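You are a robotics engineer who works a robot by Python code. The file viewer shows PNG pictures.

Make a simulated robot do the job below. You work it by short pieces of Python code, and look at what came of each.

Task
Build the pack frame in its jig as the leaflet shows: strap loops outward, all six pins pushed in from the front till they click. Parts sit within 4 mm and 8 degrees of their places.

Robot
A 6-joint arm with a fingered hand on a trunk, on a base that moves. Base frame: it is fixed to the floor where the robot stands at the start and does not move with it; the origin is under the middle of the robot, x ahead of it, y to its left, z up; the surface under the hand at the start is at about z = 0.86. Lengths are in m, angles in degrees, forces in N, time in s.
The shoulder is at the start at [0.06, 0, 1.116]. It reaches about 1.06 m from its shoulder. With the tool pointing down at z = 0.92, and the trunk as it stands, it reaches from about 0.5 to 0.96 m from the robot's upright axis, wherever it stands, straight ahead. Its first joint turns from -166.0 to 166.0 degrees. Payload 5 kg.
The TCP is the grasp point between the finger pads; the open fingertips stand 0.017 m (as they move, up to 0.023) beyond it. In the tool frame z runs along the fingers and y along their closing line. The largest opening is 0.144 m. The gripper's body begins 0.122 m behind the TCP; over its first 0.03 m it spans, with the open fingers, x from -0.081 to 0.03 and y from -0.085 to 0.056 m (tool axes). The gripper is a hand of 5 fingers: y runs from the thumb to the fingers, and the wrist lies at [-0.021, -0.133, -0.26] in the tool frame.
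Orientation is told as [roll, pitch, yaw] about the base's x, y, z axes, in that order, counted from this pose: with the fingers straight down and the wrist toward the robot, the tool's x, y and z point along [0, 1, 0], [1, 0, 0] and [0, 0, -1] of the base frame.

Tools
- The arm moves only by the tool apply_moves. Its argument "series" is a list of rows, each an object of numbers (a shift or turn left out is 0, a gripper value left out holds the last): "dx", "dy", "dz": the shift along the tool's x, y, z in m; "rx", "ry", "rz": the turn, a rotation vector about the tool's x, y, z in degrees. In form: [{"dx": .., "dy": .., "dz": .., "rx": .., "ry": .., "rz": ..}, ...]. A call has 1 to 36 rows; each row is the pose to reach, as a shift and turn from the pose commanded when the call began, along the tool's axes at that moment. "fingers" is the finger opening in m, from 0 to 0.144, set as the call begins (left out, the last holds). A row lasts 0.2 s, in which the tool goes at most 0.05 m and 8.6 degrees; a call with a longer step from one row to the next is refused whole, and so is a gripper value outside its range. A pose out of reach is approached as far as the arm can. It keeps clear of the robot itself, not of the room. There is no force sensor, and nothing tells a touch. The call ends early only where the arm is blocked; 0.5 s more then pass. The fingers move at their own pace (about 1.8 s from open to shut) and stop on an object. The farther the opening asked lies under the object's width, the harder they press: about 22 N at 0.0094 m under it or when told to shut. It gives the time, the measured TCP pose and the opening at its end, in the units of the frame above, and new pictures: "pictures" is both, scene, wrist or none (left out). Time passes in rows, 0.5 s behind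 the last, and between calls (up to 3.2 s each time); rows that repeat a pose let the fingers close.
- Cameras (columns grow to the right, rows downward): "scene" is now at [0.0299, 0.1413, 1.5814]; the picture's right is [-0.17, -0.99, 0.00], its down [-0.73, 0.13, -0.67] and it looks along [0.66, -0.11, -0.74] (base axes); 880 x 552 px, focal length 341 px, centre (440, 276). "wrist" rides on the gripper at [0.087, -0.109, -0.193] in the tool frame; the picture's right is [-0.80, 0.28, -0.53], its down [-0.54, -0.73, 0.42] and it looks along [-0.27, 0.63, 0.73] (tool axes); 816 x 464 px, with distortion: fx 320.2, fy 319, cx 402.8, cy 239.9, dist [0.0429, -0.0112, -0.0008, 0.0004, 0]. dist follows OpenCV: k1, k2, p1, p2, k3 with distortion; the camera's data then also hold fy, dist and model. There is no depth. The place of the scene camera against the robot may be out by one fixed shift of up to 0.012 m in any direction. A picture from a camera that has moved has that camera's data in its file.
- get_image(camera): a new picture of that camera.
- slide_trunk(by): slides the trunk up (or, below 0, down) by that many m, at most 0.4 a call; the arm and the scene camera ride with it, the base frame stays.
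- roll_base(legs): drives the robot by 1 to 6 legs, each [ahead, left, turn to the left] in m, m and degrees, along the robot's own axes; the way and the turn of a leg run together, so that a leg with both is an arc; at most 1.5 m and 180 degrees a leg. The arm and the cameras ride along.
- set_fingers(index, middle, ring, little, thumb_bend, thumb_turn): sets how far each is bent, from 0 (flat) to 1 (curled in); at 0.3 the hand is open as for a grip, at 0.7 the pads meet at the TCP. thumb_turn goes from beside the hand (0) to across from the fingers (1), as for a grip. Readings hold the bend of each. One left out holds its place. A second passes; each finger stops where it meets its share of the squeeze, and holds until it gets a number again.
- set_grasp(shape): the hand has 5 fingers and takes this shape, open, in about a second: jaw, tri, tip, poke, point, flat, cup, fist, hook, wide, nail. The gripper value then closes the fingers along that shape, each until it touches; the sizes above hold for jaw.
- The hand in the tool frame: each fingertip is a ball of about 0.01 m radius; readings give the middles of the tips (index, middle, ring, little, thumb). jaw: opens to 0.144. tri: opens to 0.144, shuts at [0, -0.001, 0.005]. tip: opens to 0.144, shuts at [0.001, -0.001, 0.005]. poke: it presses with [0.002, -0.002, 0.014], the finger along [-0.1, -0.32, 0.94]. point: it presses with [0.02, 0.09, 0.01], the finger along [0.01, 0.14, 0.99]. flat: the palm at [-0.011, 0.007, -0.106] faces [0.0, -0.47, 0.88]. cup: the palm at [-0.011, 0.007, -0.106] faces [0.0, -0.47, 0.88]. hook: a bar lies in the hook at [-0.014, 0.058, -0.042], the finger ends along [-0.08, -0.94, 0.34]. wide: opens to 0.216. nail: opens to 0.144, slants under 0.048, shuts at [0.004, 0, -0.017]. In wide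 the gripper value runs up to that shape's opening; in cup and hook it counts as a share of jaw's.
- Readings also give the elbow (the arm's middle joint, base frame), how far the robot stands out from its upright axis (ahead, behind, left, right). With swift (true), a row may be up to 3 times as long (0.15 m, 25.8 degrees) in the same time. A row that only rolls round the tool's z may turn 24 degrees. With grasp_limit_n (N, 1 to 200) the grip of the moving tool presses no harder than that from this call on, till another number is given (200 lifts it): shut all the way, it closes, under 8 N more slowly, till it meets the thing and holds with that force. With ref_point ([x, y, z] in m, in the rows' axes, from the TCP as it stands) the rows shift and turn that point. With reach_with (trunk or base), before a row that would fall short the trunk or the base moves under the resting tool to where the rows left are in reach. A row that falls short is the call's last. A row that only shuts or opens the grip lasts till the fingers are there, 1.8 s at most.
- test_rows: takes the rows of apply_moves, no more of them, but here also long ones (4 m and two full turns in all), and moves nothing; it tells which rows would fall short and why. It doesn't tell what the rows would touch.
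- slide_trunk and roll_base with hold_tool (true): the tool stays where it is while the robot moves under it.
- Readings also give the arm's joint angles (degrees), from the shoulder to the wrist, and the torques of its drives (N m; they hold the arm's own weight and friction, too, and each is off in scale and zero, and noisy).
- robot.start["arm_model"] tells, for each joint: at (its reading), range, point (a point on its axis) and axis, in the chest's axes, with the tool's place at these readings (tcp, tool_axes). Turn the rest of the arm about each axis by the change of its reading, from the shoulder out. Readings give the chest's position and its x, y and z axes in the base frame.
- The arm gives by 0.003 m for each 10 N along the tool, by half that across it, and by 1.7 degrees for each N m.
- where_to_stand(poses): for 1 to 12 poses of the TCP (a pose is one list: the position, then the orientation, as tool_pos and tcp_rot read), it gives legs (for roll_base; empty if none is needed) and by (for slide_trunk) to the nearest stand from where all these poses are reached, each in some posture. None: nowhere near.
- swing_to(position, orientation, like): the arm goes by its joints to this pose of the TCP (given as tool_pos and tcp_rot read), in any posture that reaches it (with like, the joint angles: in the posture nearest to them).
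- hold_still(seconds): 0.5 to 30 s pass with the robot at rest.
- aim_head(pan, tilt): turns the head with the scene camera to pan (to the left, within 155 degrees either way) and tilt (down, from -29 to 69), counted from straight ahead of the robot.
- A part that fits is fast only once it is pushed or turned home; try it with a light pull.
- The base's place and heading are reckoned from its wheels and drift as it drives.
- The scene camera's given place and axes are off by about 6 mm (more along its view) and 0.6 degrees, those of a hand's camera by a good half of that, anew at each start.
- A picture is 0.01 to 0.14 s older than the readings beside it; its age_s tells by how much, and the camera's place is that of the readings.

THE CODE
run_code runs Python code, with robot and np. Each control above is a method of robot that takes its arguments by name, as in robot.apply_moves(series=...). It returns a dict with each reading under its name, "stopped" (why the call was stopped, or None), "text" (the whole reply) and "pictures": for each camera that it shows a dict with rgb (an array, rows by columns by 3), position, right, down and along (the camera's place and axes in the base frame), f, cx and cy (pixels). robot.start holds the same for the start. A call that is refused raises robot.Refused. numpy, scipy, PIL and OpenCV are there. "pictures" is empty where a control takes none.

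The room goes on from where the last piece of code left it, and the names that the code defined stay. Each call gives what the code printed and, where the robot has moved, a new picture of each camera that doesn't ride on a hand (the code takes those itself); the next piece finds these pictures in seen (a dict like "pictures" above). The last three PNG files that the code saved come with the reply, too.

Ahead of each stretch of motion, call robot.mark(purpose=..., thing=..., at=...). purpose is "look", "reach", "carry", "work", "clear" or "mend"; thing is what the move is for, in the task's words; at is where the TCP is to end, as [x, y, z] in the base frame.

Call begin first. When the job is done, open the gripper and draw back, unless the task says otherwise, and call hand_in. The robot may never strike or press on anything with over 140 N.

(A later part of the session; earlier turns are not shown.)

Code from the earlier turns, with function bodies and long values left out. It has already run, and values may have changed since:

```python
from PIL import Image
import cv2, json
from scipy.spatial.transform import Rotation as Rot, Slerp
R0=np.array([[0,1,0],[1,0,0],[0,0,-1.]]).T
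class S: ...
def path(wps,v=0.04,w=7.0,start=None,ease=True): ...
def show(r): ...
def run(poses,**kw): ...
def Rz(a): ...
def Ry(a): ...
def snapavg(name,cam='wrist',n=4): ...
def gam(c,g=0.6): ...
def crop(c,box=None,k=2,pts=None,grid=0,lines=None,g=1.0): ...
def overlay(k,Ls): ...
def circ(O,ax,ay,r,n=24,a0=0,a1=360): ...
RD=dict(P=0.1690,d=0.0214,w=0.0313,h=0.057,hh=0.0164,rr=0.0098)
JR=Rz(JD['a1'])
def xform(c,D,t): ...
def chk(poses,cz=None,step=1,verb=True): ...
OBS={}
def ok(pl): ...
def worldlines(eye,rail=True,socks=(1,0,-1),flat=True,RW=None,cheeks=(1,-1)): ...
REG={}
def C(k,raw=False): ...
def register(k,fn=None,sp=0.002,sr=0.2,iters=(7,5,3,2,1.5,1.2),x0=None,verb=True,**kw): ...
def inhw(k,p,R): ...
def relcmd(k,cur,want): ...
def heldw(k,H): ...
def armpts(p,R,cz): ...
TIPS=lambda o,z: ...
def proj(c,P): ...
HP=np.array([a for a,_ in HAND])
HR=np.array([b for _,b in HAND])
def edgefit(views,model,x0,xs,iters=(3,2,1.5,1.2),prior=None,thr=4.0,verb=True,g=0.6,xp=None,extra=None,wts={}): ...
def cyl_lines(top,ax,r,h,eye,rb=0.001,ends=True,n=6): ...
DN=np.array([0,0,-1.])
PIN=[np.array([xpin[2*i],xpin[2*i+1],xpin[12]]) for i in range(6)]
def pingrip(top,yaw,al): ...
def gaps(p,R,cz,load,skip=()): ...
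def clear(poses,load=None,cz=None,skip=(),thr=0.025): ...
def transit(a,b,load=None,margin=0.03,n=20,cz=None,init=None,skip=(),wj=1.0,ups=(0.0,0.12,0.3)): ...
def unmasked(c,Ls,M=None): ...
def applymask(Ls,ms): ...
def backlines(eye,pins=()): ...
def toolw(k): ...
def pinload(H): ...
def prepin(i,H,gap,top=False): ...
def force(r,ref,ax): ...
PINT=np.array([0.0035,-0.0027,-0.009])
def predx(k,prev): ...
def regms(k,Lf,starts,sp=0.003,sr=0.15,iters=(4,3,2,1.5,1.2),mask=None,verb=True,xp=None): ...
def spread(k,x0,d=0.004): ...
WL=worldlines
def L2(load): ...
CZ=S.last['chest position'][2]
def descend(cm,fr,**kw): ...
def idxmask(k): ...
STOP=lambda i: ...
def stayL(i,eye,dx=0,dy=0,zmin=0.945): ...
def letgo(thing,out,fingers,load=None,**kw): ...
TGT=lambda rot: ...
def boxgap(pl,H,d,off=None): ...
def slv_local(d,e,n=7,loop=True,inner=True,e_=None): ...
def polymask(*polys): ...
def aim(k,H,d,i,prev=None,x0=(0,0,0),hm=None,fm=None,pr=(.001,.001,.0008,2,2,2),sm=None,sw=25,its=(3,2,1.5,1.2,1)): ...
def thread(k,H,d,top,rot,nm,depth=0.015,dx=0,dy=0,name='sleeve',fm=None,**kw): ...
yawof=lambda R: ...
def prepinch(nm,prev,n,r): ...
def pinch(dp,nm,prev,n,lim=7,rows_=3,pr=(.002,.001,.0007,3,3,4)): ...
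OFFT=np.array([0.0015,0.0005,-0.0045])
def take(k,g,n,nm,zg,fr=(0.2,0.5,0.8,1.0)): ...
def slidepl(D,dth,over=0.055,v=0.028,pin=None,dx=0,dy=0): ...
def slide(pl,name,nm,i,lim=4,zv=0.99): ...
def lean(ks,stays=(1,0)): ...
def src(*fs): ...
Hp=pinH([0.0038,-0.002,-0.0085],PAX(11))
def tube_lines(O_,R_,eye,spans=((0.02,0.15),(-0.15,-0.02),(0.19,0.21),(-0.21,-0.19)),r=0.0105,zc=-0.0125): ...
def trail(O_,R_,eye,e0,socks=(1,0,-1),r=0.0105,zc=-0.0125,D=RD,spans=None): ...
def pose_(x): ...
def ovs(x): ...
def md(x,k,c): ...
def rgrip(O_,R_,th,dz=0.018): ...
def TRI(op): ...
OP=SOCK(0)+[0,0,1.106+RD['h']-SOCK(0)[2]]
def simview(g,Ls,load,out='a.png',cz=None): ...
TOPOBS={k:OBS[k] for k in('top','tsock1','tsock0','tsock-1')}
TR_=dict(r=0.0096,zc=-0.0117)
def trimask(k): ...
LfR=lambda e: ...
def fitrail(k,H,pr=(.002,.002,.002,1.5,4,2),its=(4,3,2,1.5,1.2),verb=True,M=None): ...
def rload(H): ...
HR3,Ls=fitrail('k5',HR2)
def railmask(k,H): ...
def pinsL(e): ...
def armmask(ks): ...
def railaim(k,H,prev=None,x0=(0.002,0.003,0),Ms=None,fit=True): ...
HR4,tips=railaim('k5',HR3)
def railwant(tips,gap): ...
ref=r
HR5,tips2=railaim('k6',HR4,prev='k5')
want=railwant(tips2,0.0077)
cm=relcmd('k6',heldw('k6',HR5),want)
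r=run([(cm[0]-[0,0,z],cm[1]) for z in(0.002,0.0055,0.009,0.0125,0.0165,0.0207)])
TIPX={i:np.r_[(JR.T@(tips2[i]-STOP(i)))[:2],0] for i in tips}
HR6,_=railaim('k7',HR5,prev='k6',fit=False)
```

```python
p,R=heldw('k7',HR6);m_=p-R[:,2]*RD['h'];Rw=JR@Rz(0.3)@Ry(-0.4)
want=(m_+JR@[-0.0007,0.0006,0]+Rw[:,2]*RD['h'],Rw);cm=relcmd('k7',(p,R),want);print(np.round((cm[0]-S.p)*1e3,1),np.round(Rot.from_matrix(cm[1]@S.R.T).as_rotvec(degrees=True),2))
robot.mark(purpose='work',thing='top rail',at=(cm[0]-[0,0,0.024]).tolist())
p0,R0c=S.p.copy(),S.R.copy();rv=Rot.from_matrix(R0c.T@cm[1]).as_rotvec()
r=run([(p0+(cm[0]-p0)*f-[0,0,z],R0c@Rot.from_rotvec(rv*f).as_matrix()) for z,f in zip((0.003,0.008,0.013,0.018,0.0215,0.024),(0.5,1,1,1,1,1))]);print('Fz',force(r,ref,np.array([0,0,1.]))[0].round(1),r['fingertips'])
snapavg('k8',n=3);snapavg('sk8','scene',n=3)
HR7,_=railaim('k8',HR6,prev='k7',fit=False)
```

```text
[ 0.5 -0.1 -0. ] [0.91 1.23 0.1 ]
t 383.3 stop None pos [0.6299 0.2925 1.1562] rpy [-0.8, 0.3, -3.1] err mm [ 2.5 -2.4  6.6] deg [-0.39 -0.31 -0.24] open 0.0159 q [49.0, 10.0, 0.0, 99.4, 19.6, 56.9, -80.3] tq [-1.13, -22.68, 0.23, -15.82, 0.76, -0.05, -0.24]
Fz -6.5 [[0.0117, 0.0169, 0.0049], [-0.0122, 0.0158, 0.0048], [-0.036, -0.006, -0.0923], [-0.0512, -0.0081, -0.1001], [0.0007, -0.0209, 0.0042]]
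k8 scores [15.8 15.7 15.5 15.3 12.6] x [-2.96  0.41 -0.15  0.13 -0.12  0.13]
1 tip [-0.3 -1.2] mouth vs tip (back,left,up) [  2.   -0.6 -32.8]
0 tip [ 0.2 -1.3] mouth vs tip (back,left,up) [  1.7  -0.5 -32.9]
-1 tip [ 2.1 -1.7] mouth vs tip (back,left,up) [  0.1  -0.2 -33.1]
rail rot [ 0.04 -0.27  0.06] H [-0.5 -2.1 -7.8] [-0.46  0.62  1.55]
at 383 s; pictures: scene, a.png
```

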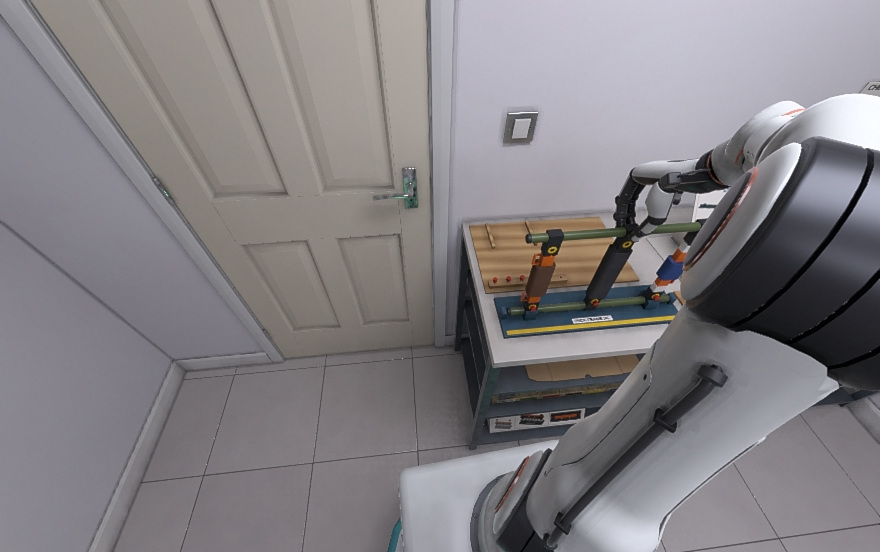

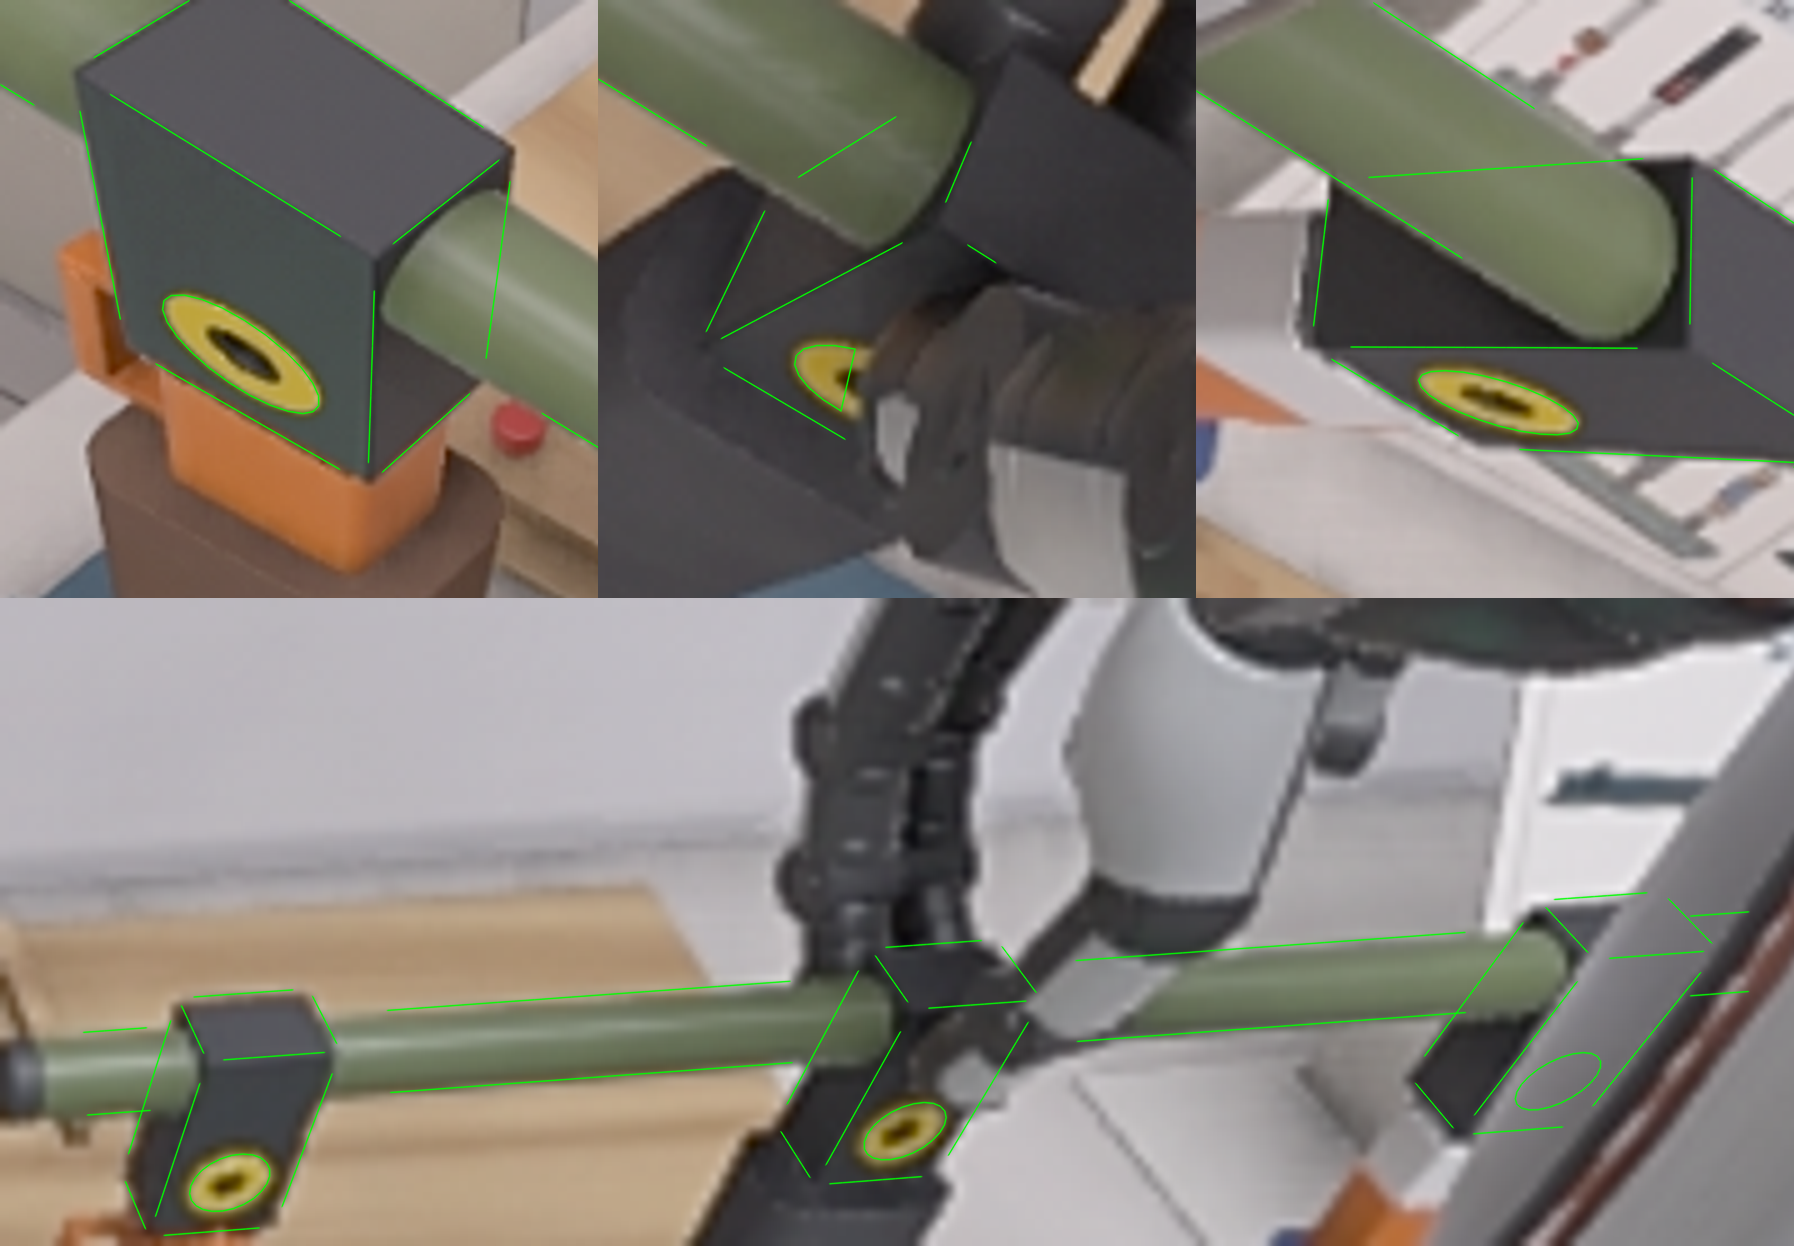

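```python
OBS.update(TOPOBS);S.obsver+=1
r=letgo('top rail',[[0,0,0.02],[0.004,0.01,0.075]],0.05,TRI(0.05))
r=robot.set_grasp(shape='nail');S.last=r;show(r)
snapavg('l0',n=3);snapavg('sl0','scene',n=5)
def regscene(ks,**kw): return register(ks,fn=lambda e:worldlines(e,**kw),sp=0.003,sr=0.15,iters=(3,2,1.5,1.2,1),verb=False)
regscene('sl0',socks=(1,0),cheeks=(1,))
regms('l0',lambda e:WL(e)+pinsL(e),spread('l0',[-0.001,0.001,0]),sp=0.004,sr=0.2,mask=railmask('l0',inhw('l0',OP,JR)),iters=(5,3,2,1.5,1.2))
def toppose(x): return OP+JR@x[:3],JR@Rot.from_rotvec(x[3:6],degrees=True).as_matrix()
def fittop(kk,x0=np.zeros(6),pr=(.004,.002,.0015,.3,2,.5),socks=None,masks={},its=(3,2,1.5,1.2,1),verb=True):
    O_,R_=toppose(np.array(x0,float));E={k:R_.T@(C(k)['position']-O_) for k in kk};sk_={k:(socks or {}).get(k,(1,0,-1)) for k in kk}
    f=lambda x,k,c:trail(*toppose(x),c['position'],E[k],socks=sk_[k],**TR_)
    ms={k:unmasked(C(k),f(np.array(x0,float),k,C(k)),masks[k]) for k in kk if k in masks}
    md=lambda x,k,c:applymask(f(x,k,c),ms[k]) if k in ms else f(x,k,c)
    x=edgefit(kk,md,x0,[.001]*3+[.3]*3,iters=its,prior=pr,verb=verb);return x,{k:md(x,k,C(k)) for k in kk}
xt,L=fittop(['l0','sl0'],socks={'sl0':(1,0)},masks={'l0':idxmask('l0')});print(np.round(xt*[1e3,1e3,1e3,1,1,1],2))
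crop(gam(S.pics['l0'],0.7),(0,64,816,464),2.2,**overlay('l0',L['l0'])).save('a.png')
u,v=map(int,proj(C('sl0'),STOP(0))[0]);crop(gam(S.pics['sl0'],0.7),(u-130,v-30,u+100,v+100),8).save('b.png')
```

```text
n 4 min margin 85 max dq 5 d 0.552..0.584 min q6 56 end [ 48.   7.  93.  12.  66. -76.]
near {'top': '9 #38 @0.00', 'tsock0': '9 #38 @0.00'}
t 385.7 stop None pos [0.6331 0.3004 1.2296] rpy [-0.6, 0.2, -3.0] err mm [ 1.7 -4.5  5. ] deg [-0.2  -0.42 -0.15] open 0.0498 q [48.1, 7.7, 0.0, 91.9, 12.3, 66.4, -75.7] tq [-0.88, -23.42, 0.07, -18.73, 1.54, 0.0, -0.09]
t 386.6 stop None pos [0.6331 0.3009 1.23  ] rpy [-0.6, 0.2, -3.0] err mm [ 1.7 -4.   5.4] deg [-0.2  -0.42 -0.15] open 0.1383 q [48.0, 7.6, 0.0, 91.9, 12.2, 66.4, -75.7] tq [-1.45, -24.25, -0.77, -18.5, 1.32, 0.07, -0.15]
l0 scores [14.7 14.6 14.5 14.5 14.5] x [-0.58  1.22 -0.37 -0.    0.04  0.06]
n 480 / 603 inl 0.73 med 0.3  x [ 0.0009 -0.0005  0.0006 -0.2721  0.3008  0.1571]  sd [0.0002 0.0002 0.0002 0.0992 0.2403 0.0429]
[ 0.94 -0.46  0.57 -0.27  0.3   0.16]
at 387 s; pictures: scene, a.png, b.png
```

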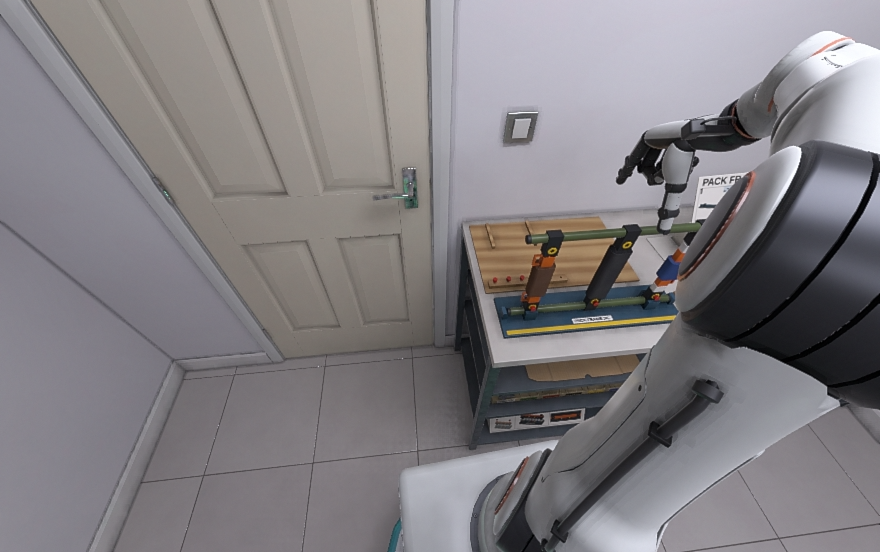

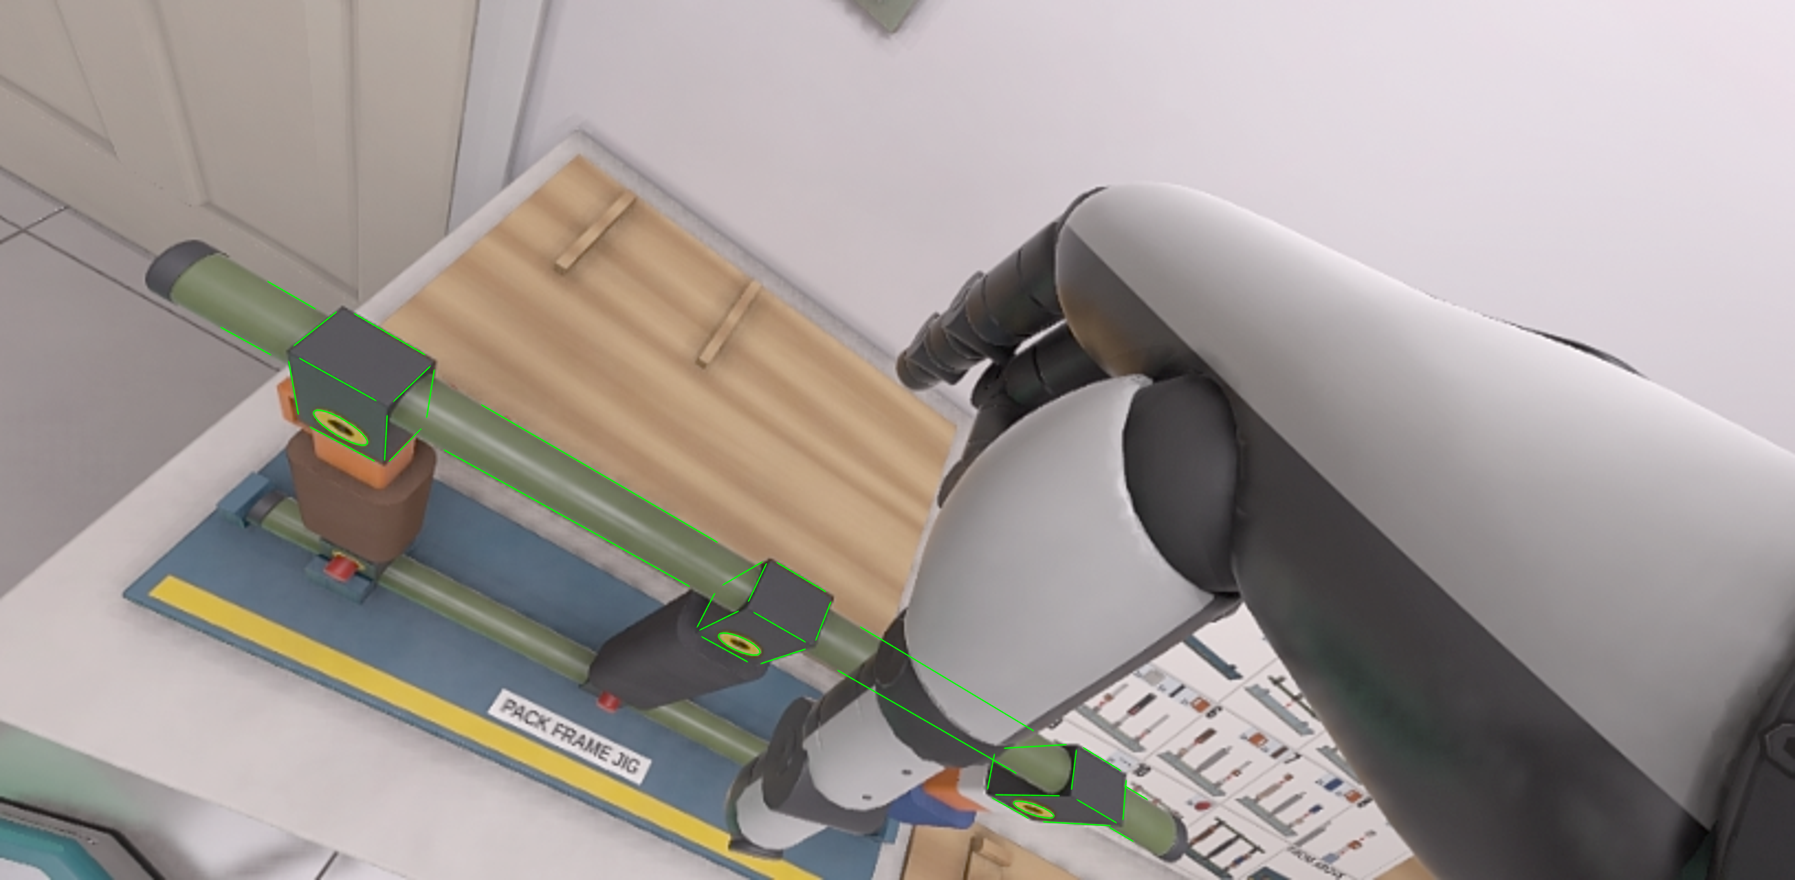

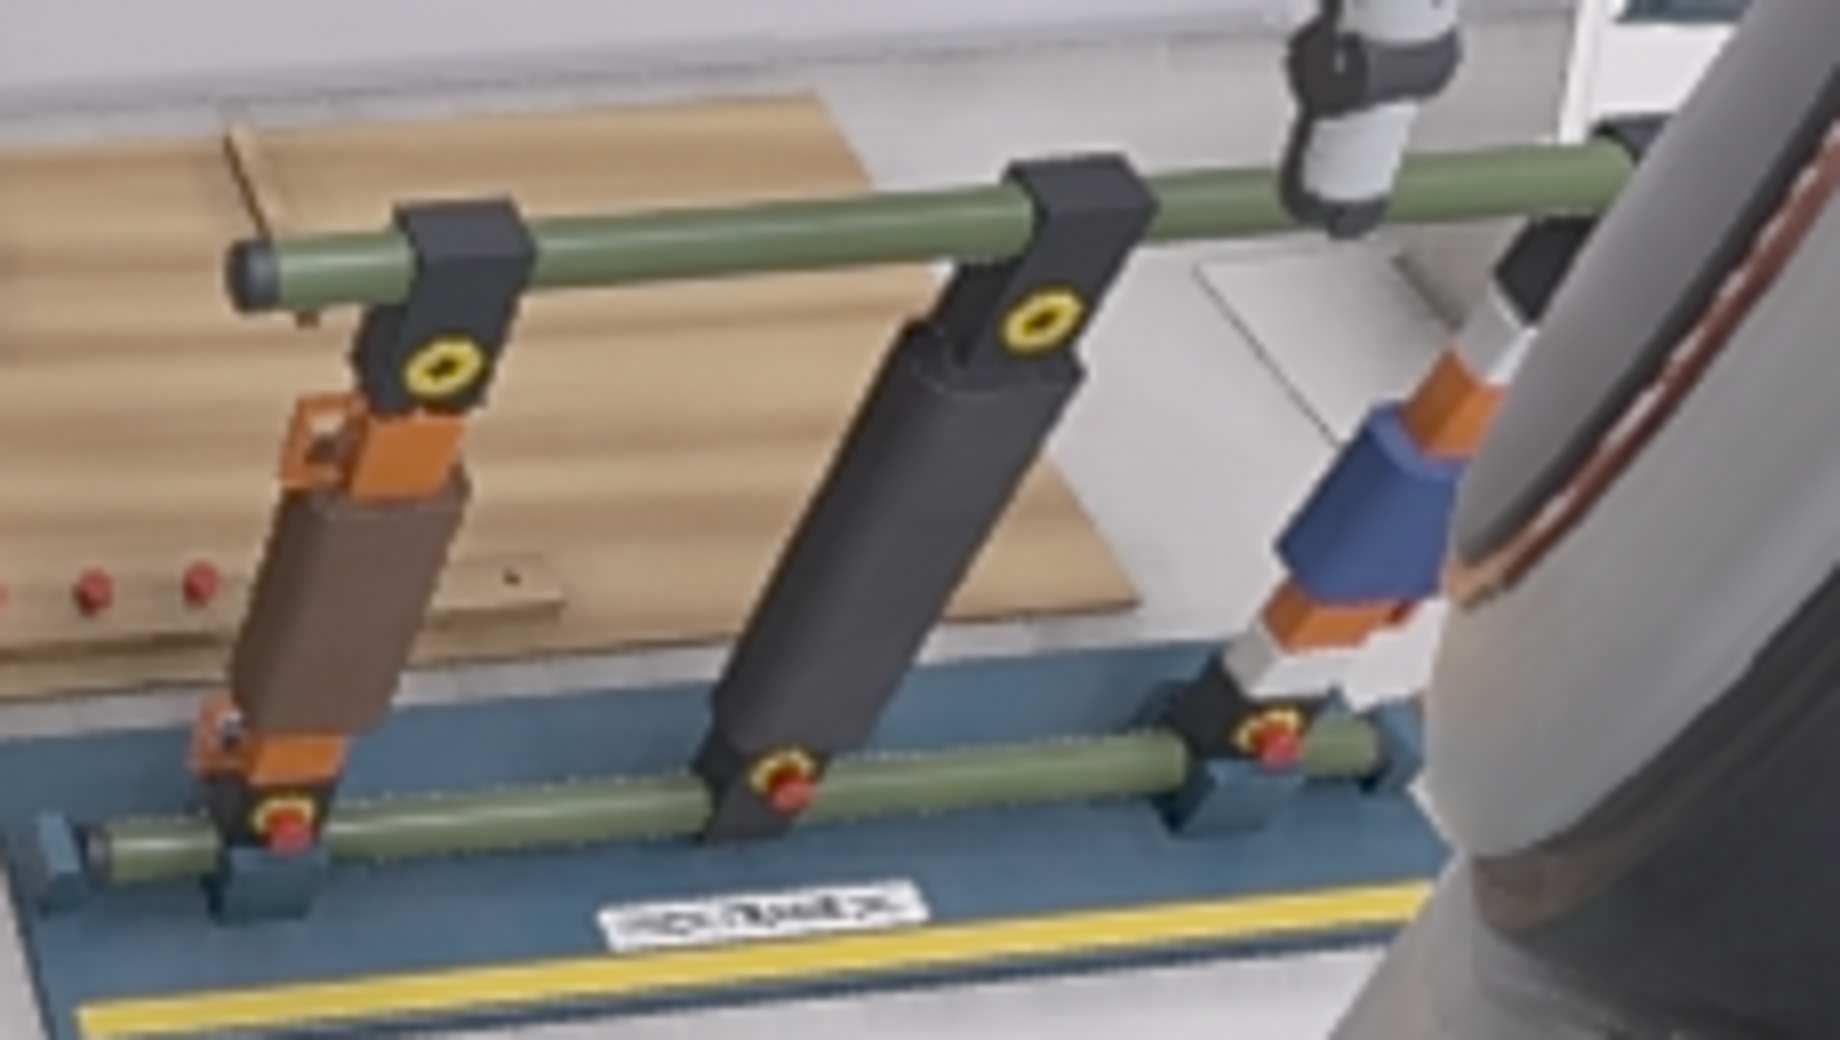

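```python
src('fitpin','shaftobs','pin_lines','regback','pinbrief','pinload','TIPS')
def simview2(gs,Ls,load,out='a.png'):
    rowsI=[]
    for g in gs:
        cs=C('sl0');A_,ra,d=armpts(*g,CZ);P=np.vstack([g[0]+HP@g[1].T,A_,g[0]+np.array([x for x,_ in load])@g[1].T]);r_=np.r_[HR,ra,[x for _,x in load]]
        im=S.pics['sl0']['rgb'].copy();ov=im.copy()
        for p_,rr in zip(P,r_):
            z=(p_-cs['position'])@cs['along']
            if z>0.03: u,v=proj(cs,p_)[0];cv2.circle(ov,(int(u),int(v)),int(341*rr/z),(255,255,0),-1)
        im=(im*0.6+ov*0.4).astype(np.uint8)
        for l in Ls(cs['position']): cv2.polylines(im,[proj(cs,l).round().astype(np.int32)],False,(0,0,255),1)
        cw=dict(C('l0'));tp_,tR_=toolw('l0');D=g[1]@tR_.T;cw=xform(cw,D,g[0]-D@tp_);iw=S.pics['r3']['rgb'].copy()
        for l in Ls(cw['position'])+WL(cw['position']):
            if ((l-cw['position'])@cw['along']>0.03).all() and (np.abs(proj(cw,l)-400)<900).all(): cv2.polylines(iw,[proj(cw,l).round().astype(np.int32)],False,(0,0,255),1)
        rowsI.append(np.hstack([im[:464],iw]))
    Image.fromarray(np.vstack(rowsI)).save(out)
simview2([prepin(i,Hp,0.014,True) for i in(1,0,-1)],lambda e:trail(OP,JR,e,JR.T@(e-OP)),pinload(Hp))
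```

```text
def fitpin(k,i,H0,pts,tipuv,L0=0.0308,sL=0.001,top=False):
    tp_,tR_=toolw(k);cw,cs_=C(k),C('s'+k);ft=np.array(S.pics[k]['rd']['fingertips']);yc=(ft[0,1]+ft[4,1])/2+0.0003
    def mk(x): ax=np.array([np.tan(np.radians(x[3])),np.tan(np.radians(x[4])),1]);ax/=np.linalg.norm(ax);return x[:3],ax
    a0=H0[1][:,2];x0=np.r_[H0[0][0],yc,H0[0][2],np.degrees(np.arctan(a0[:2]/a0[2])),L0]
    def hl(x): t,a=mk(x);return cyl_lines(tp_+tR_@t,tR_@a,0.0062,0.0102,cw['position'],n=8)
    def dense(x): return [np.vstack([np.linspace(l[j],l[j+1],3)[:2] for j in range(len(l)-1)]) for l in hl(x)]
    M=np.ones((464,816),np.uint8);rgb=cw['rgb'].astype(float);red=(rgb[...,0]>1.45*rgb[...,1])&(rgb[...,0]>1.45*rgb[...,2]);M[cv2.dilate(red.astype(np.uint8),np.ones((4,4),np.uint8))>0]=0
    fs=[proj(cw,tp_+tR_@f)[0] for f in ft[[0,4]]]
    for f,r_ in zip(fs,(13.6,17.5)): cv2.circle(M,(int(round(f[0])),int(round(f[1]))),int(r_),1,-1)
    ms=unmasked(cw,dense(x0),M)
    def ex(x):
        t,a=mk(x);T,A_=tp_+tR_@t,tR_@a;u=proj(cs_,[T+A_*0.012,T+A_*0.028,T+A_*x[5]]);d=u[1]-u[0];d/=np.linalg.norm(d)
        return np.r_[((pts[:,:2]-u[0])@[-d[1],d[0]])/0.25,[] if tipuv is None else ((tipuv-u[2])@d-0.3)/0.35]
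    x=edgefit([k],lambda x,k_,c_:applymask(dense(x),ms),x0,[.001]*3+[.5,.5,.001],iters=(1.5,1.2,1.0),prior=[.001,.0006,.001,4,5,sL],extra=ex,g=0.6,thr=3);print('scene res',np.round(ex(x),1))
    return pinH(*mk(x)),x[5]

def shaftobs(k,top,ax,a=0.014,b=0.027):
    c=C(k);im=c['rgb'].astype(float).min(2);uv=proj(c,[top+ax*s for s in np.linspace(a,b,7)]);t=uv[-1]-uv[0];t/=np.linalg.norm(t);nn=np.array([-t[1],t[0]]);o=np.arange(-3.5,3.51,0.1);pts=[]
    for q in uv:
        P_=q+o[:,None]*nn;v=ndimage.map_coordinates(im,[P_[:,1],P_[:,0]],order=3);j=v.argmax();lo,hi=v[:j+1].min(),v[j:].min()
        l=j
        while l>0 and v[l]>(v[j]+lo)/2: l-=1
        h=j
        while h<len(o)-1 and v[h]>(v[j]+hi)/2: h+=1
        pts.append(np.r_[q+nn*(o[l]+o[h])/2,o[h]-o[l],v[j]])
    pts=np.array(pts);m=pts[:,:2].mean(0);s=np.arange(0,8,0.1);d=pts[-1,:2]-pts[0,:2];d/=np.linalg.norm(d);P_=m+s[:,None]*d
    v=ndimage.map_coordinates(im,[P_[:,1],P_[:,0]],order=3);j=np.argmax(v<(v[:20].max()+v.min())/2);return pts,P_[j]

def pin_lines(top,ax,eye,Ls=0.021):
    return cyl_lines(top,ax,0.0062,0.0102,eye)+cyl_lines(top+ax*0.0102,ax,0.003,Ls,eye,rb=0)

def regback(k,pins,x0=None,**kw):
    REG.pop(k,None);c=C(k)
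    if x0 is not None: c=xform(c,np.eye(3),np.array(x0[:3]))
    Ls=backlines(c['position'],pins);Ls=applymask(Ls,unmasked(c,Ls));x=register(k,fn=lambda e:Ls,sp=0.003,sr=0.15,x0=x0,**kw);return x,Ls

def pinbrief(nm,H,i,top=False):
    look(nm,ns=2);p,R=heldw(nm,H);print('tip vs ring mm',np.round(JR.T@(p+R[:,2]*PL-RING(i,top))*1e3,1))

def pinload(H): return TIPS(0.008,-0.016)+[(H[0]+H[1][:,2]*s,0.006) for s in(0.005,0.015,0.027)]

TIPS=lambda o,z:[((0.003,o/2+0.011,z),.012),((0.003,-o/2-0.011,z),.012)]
at 387 s; pictures: a.png
```

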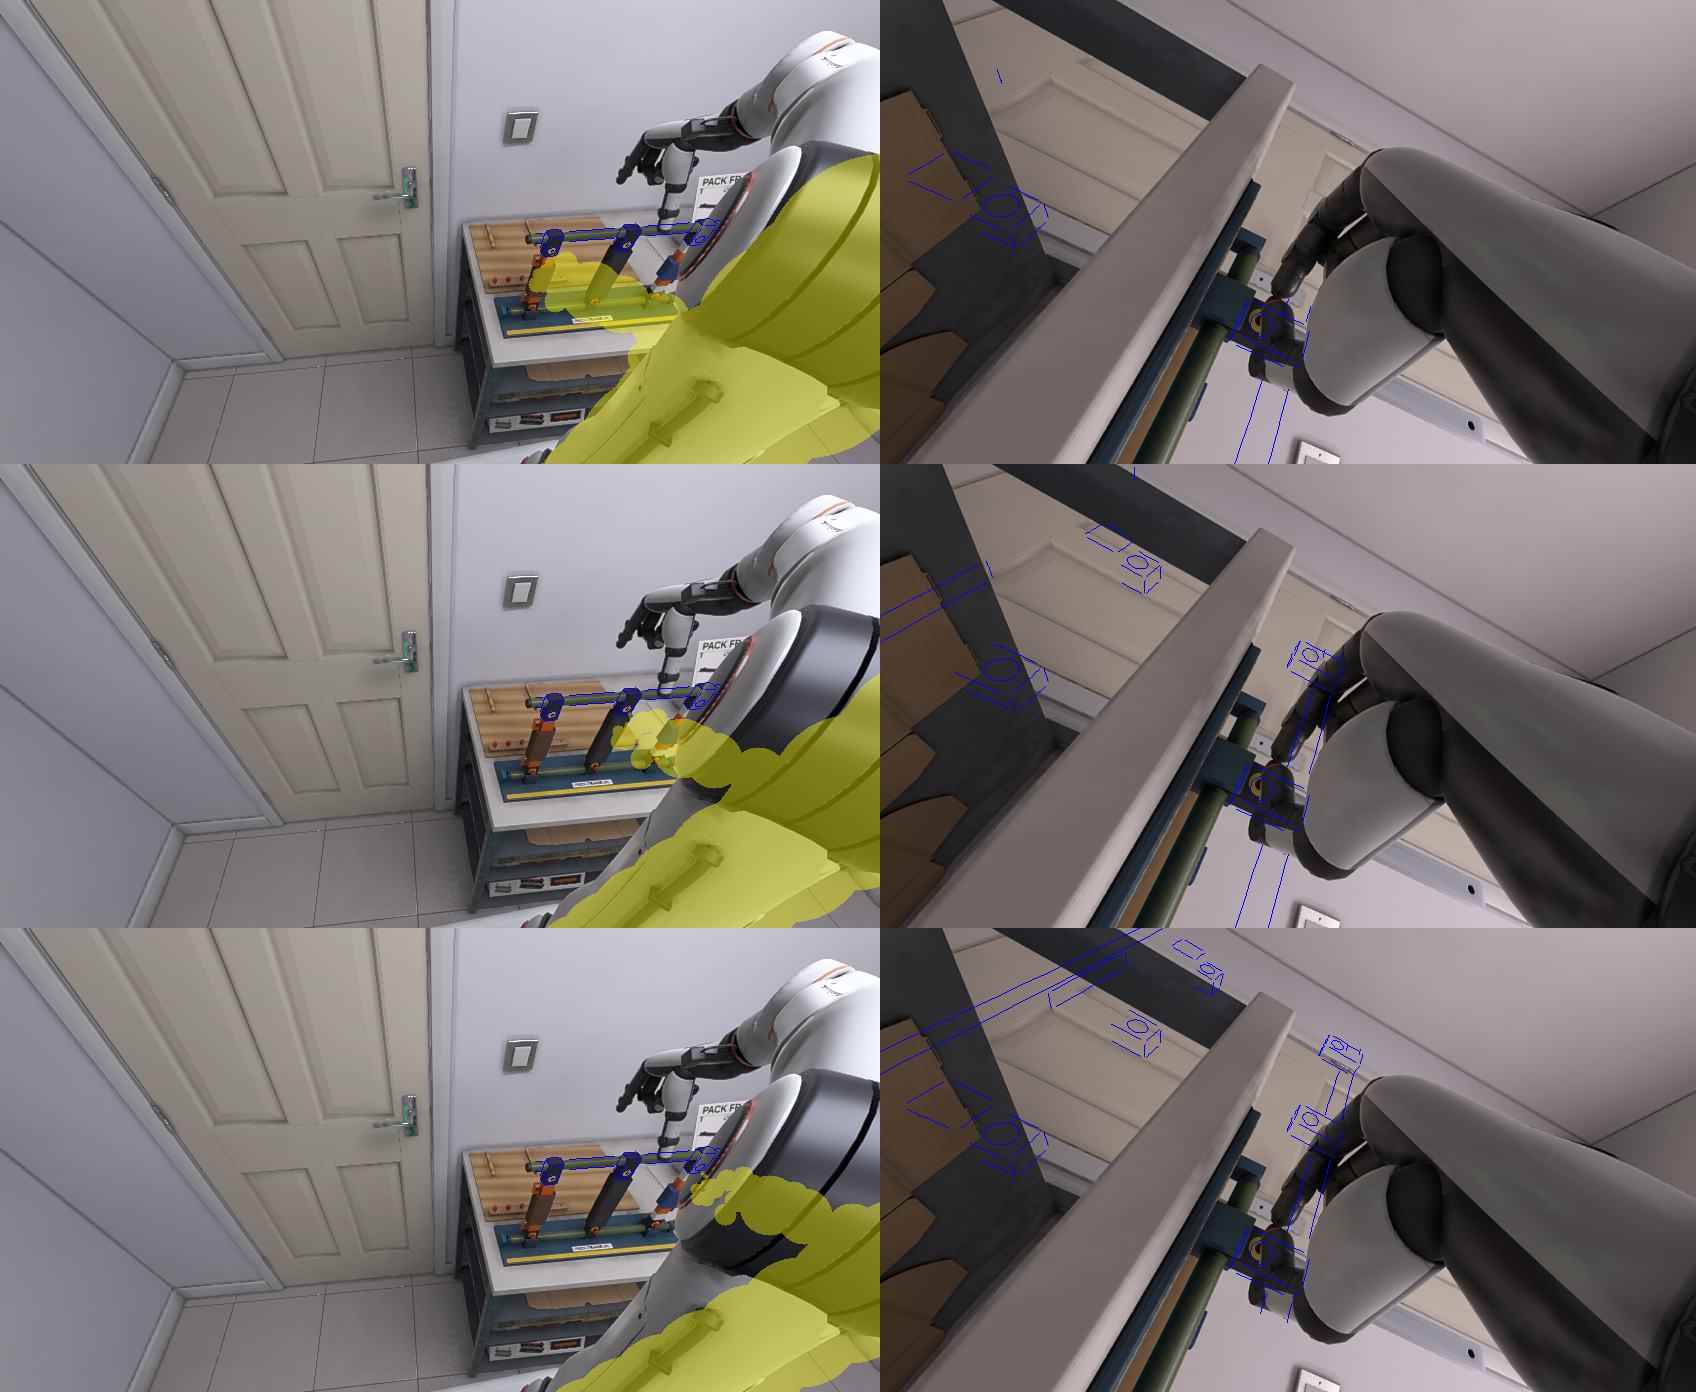

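```python
def plan_pin(i,yaw=-165,al=12,first=None,ups=(0.05,0.25),op=0.026):
    gp=pingrip(PIN[i],yaw,al);hov=(gp[0]+[0,0,0.014]+OFFT,gp[1]);a=first or (S.p,S.R)
    tr=transit(a,(hov[0]+[0,0,0.025],hov[1]),load=TIPS(op,-0.016),margin=0.035,ups=ups)
    pl=path(([a] if first else [])+tr+[hov],w=8);Q=chk(pl);mg=clear(pl,TIPS(0.02,-0.016),thr=0.03);return pl,gp,mg
pl,gp,mg=plan_pin(2);print(mg,ok(pl));print(np.round([np.r_[x[0],Rot.from_matrix(x[1]@R0.T).as_euler('xyz',degrees=True)] for x in pl],2))
```

```text
transit cost 0.12 viol 0.2 mm len 0.38 zmax 1.22
n 26 min margin 36 max dq 12 d 0.593..0.726 min q6 67 end [  8.  57.  65. -58. 109. 132.]
near {'pin1': '20 #37 @1.00', 'pin2': '9 #37 @1.00', 'holder': '23 #37 @1.00', 'L1': '24 #9 @1.00', 'L2': '19 #9 @0.98'}
0.008646840904831303 True
[[   0.64    0.31    1.22    1.84    2.69   -5.23]
 [   0.65    0.32    1.21    5.91    7.07   -9.94]
 [   0.66    0.32    1.2     9.16   11.75  -14.8 ]
 [   0.67    0.33    1.19   11.56   16.62  -19.89]
 [   0.68    0.33    1.18   12.89   21.51  -25.44]
 [   0.69    0.34    1.17   13.18   26.28  -31.52]
 [   0.7     0.35    1.16   12.35   30.74  -38.3 ]
 [   0.7     0.35    1.14   10.34   34.7   -45.91]
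 [   0.71    0.36    1.13    7.06   37.87  -54.51]
 [   0.72    0.36    1.12    2.74   39.96  -63.98]
 [   0.73    0.37    1.11   -2.21   40.92  -73.98]
 [   0.73    0.37    1.1    -7.3    40.63  -84.11]
 [   0.74    0.38    1.09  -11.95   39.    -93.86]
 [   0.74    0.39    1.08  -15.64   36.24 -102.83]
 [   0.75    0.39    1.07  -18.19   32.69 -110.92]
 [   0.75    0.4     1.05  -19.55   28.55 -118.14]
 [   0.76    0.4     1.04  -19.62   24.02 -124.56]
 [   0.76    0.41    1.03  -18.48   19.36 -130.34]
 [   0.77    0.42    1.02  -16.34   14.84 -135.76]
 [   0.77    0.42    1.    -13.29   10.61 -140.96]
 [   0.77    0.43    0.99   -9.36    6.86 -146.02]
 [   0.77    0.43    0.97   -4.61    3.77 -151.01]
 [   0.76    0.44    0.96    0.78    1.51 -155.97]
 [   0.75    0.44    0.94    6.68    0.24 -160.87]
 [   0.74    0.45    0.92   12.      0.   -165.  ]
 [   0.74    0.45    0.9    12.      0.   -165.  ]]
at 387 s; pictures: scene
```

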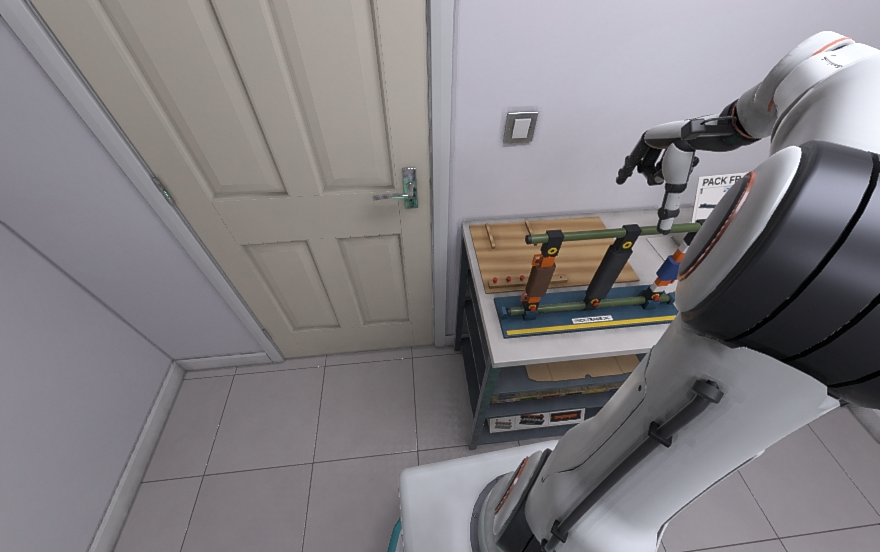

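```python
def opencheck(pl,op0,op1=0.024,rate=0.07):
    nm=list(OBS);o=[]
    for j,(p,R) in enumerate([(S.p,S.R)]+pl[:14]):
        op=max(op1,op0-rate*0.2*j);ld=[((0.003,s*(op/2+0.011),0.005 if op>0.048 else -0.016),0.012) for s in(1,-1)]+[((0.003,s*(op/2*0.8+0.03),-0.03),0.015) for s in(1,-1)]
        g_=gaps(p,R,CZ,L2(ld),())[0];i,jj=np.unravel_index(g_.argmin(),g_.shape);o.append('%s:%.0f#%d'%(nm[i],g_.min()*1e3,jj))
    return o
print(opencheck(pl,0.138))
```

```text
['top:72#37', 'top:60#37', 'top:44#37', 'top:31#37', 'top:23#37', 'top:15#37', 'top:15#37', 'top:37#37', 'top:45#39', 'top:43#10', 'top:39#10', 'top:37#10', 'top:36#10', 'top:35#10', 'top:35#10']
at 387 s; pictures: none, as the robot has not moved
```

```python
pl=[(p+[0,0,0.02*np.sin(np.pi*min(1,(j+1)/12))],R) for j,(p,R) in enumerate(pl)];print(opencheck(pl,0.138));chk(pl);clear(pl,TIPS(0.02,-0.016),thr=0.03);assert ok(pl)
robot.mark(purpose='reach',thing='pin',at=gp[0].tolist())
r=run(pl,fingers=0.024);print(r['fingertips'][::4])
def pinlook(nm,i):
    snapavg(nm,n=3);pins=[j for j in range(3) if 'pin%d'%j in OBS]
    x,Ls=regms(nm,lambda e:backlines(e,pins),spread(nm,[-0.002,0.001,0.0005],0.004),iters=(8,6,4,3,2,1.5,1.2))
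    print('pin in tool',np.round(inhw(nm,PIN[i],np.eye(3))[0]*1e3,1))
    a=crop(gam(S.pics[nm],0.6),(186,0,650,464),900/464,**overlay(nm,Ls));b=crop(gam(S.pics[nm],0.6),(330,245,450,365),7.5,**overlay(nm,Ls))
    Image.fromarray(np.hstack([np.array(a)[:896],np.array(b)[:896]])).save('a.png')
pinlook('n1',2)
```

```text
['top:72#37', 'top:64#37', 'top:53#37', 'top:45#37', 'top:40#37', 'top:34#37', 'top:30#37', 'top:48#37', 'top:52#37', 'top:48#10', 'top:41#10', 'top:37#10', 'top:36#10', 'top:35#10', 'top:35#10']
n 26 min margin 36 max dq 12 d 0.595..0.726 min q6 68 end [  8.  57.  65. -58. 109. 132.]
near {'pin1': '20 #37 @1.00', 'pin2': '9 #37 @1.00', 'holder': '23 #37 @1.00', 'L1': '24 #9 @1.00', 'L2': '19 #9 @0.98'}
t 392.9 stop None pos [0.7438 0.4428 0.9021] rpy [12.0, 0.1, -165.2] err mm [ 0.5 -5.2  3.1] deg [ 0.03 -0.1  -0.2 ] open 0.0243 q [8.8, 57.1, 0.0, 64.5, -58.6, 109.1, 131.4] tq [-1.76, -36.18, -0.4, -13.57, -1.73, 1.13, -0.29]
[[0.0044, 0.0218, -0.0161], [0.0038, -0.0233, -0.0174]]
n1 scores [13.9 13.5 13.5 13.4 11.8] x [-3.19  2.65  2.27 -0.03  0.05 -0.02]
pin in tool [-1.7 -4.8  3.6]
at 393 s; pictures: scene, a.png
```

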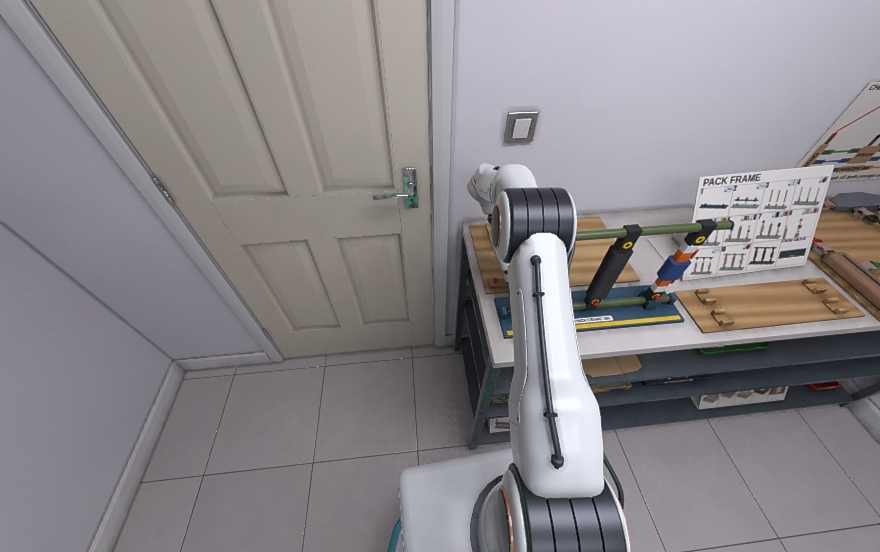

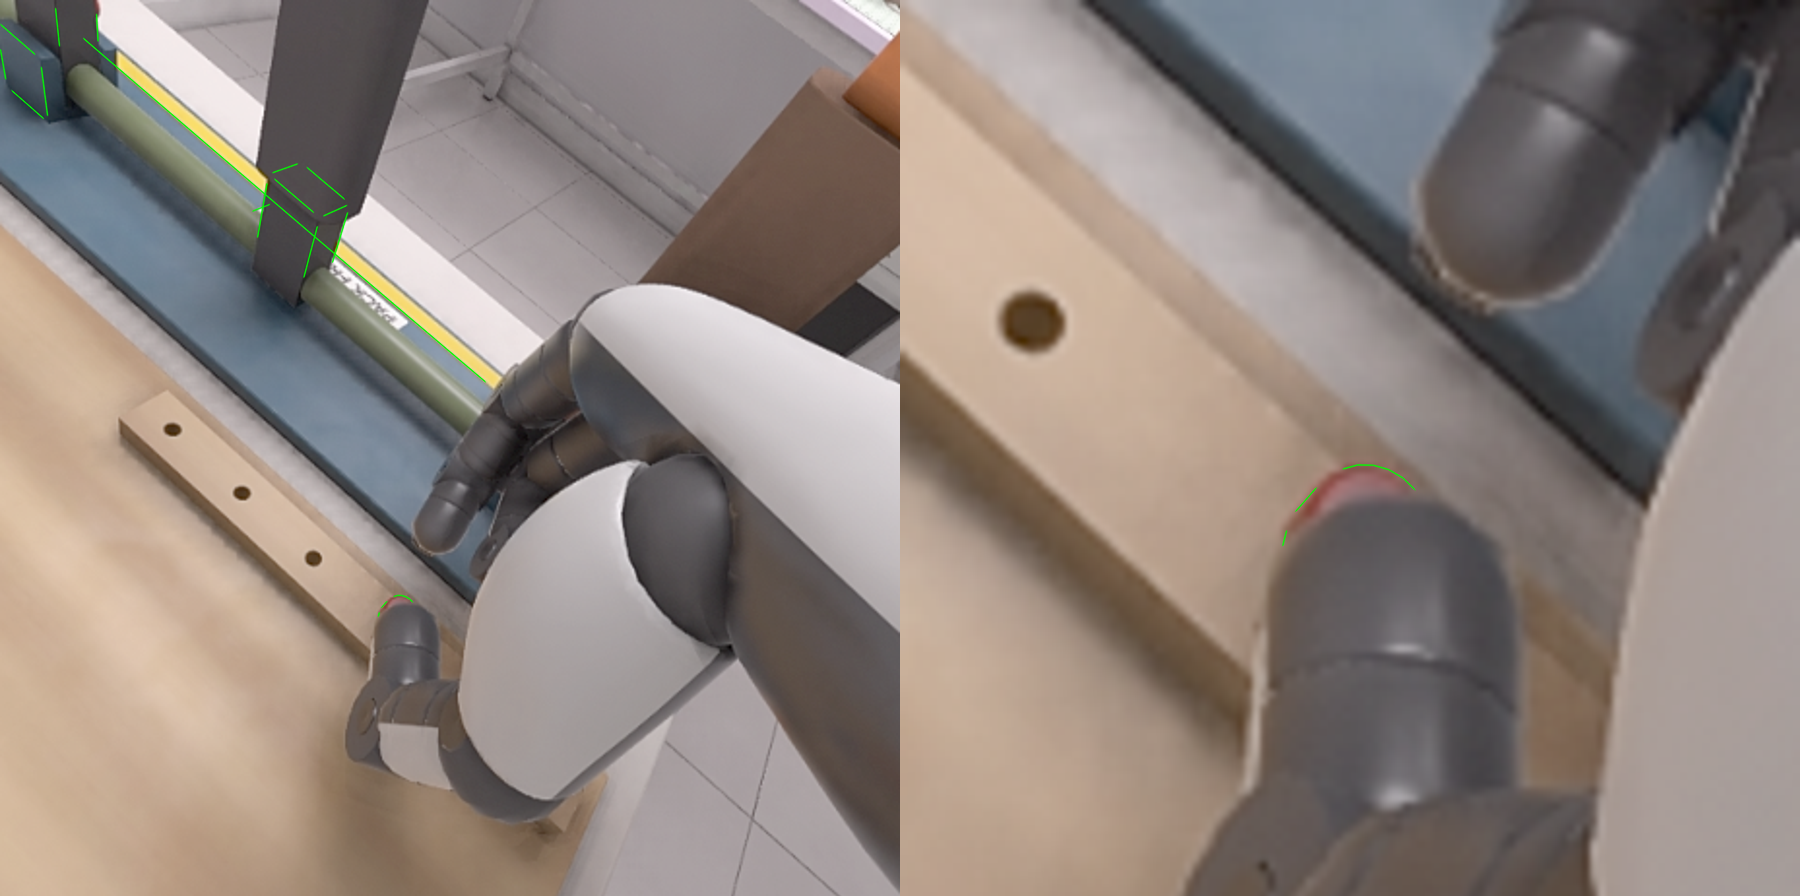

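```python
def holeL(): return [circ(PIN[j]-[0,0,0.0102],np.array([1.,0,0]),np.array([0,1.,0]),0.0032,16) for j in range(6) if 'pin%d'%j not in OBS]
def pinreg(nm,i,x0=(-0.002,0.001,0.0005),its=(8,6,4,3,2,1.5,1.2),sp=0.003,xp=None):
    pins=[j for j in range(3) if 'pin%d'%j in OBS]
    x,Ls=regms(nm,lambda e:backlines(e,pins)+holeL(),spread(nm,x0,0.003),iters=its,sp=sp,xp=xp)
    print('pin in tool',np.round(inhw(nm,PIN[i],np.eye(3))[0]*1e3,1))
    a=crop(gam(S.pics[nm],0.6),(186,0,650,464),900/464,**overlay(nm,Ls));b=crop(gam(S.pics[nm],0.6),(330,245,450,365),7.5,**overlay(nm,Ls))
    Image.fromarray(np.hstack([np.array(a)[:896],np.array(b)[:896]])).save('a.png')
pinreg('n1',2,(-0.003,0.0026,0.002),its=(3,2,1.5,1.2))
def pindown(k,i,nm):
    h=inhw(k,PIN[i],np.eye(3))[0];d=toolw(k)[1]@(h-PINT);p0=S.p.copy();print('move',np.round(d*1e3,1));assert np.linalg.norm(d[:2])<0.009
    run([(p0+d*[min(1,f*2.2),min(1,f*2.2),f],S.R) for f in(0.25,0.6,0.88,1.0)])
    snapavg(nm,n=3);x0=predx(nm,k)[:3];pinreg(nm,i,x0,its=(4,3,2,1.5,1.2),sp=0.002,xp=x0)
pindown('n1',2,'n2a')
```

```text
n1 scores [15.9 12.5 12.3 12.2  8.8] x [-6.54  1.71  3.55  0.18  0.    0.34]
pin in tool [-2.  -8.1  4.8]
move [  4.6   3.8 -14.6]
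t 394.0 stop None pos [0.7502 0.4478 0.887 ] rpy [12.0, 0.0, -165.2] err mm [ 2.3 -4.   2.6] deg [ 0.  -0.  -0.2] open 0.0243 q [8.4, 59.4, 0.0, 62.4, -58.4, 109.2, 131.8] tq [-0.63, -36.63, -0.12, -14.15, -1.6, 1.2, -0.18]
n2a scores [13.9 13.3 13.2 13.1 11.8] x [-5.76  1.6   6.92 -0.05  0.02  0.14]
pin in tool [ 2.9  0.5 -4.5]
at 394 s; pictures: scene, a.png
```

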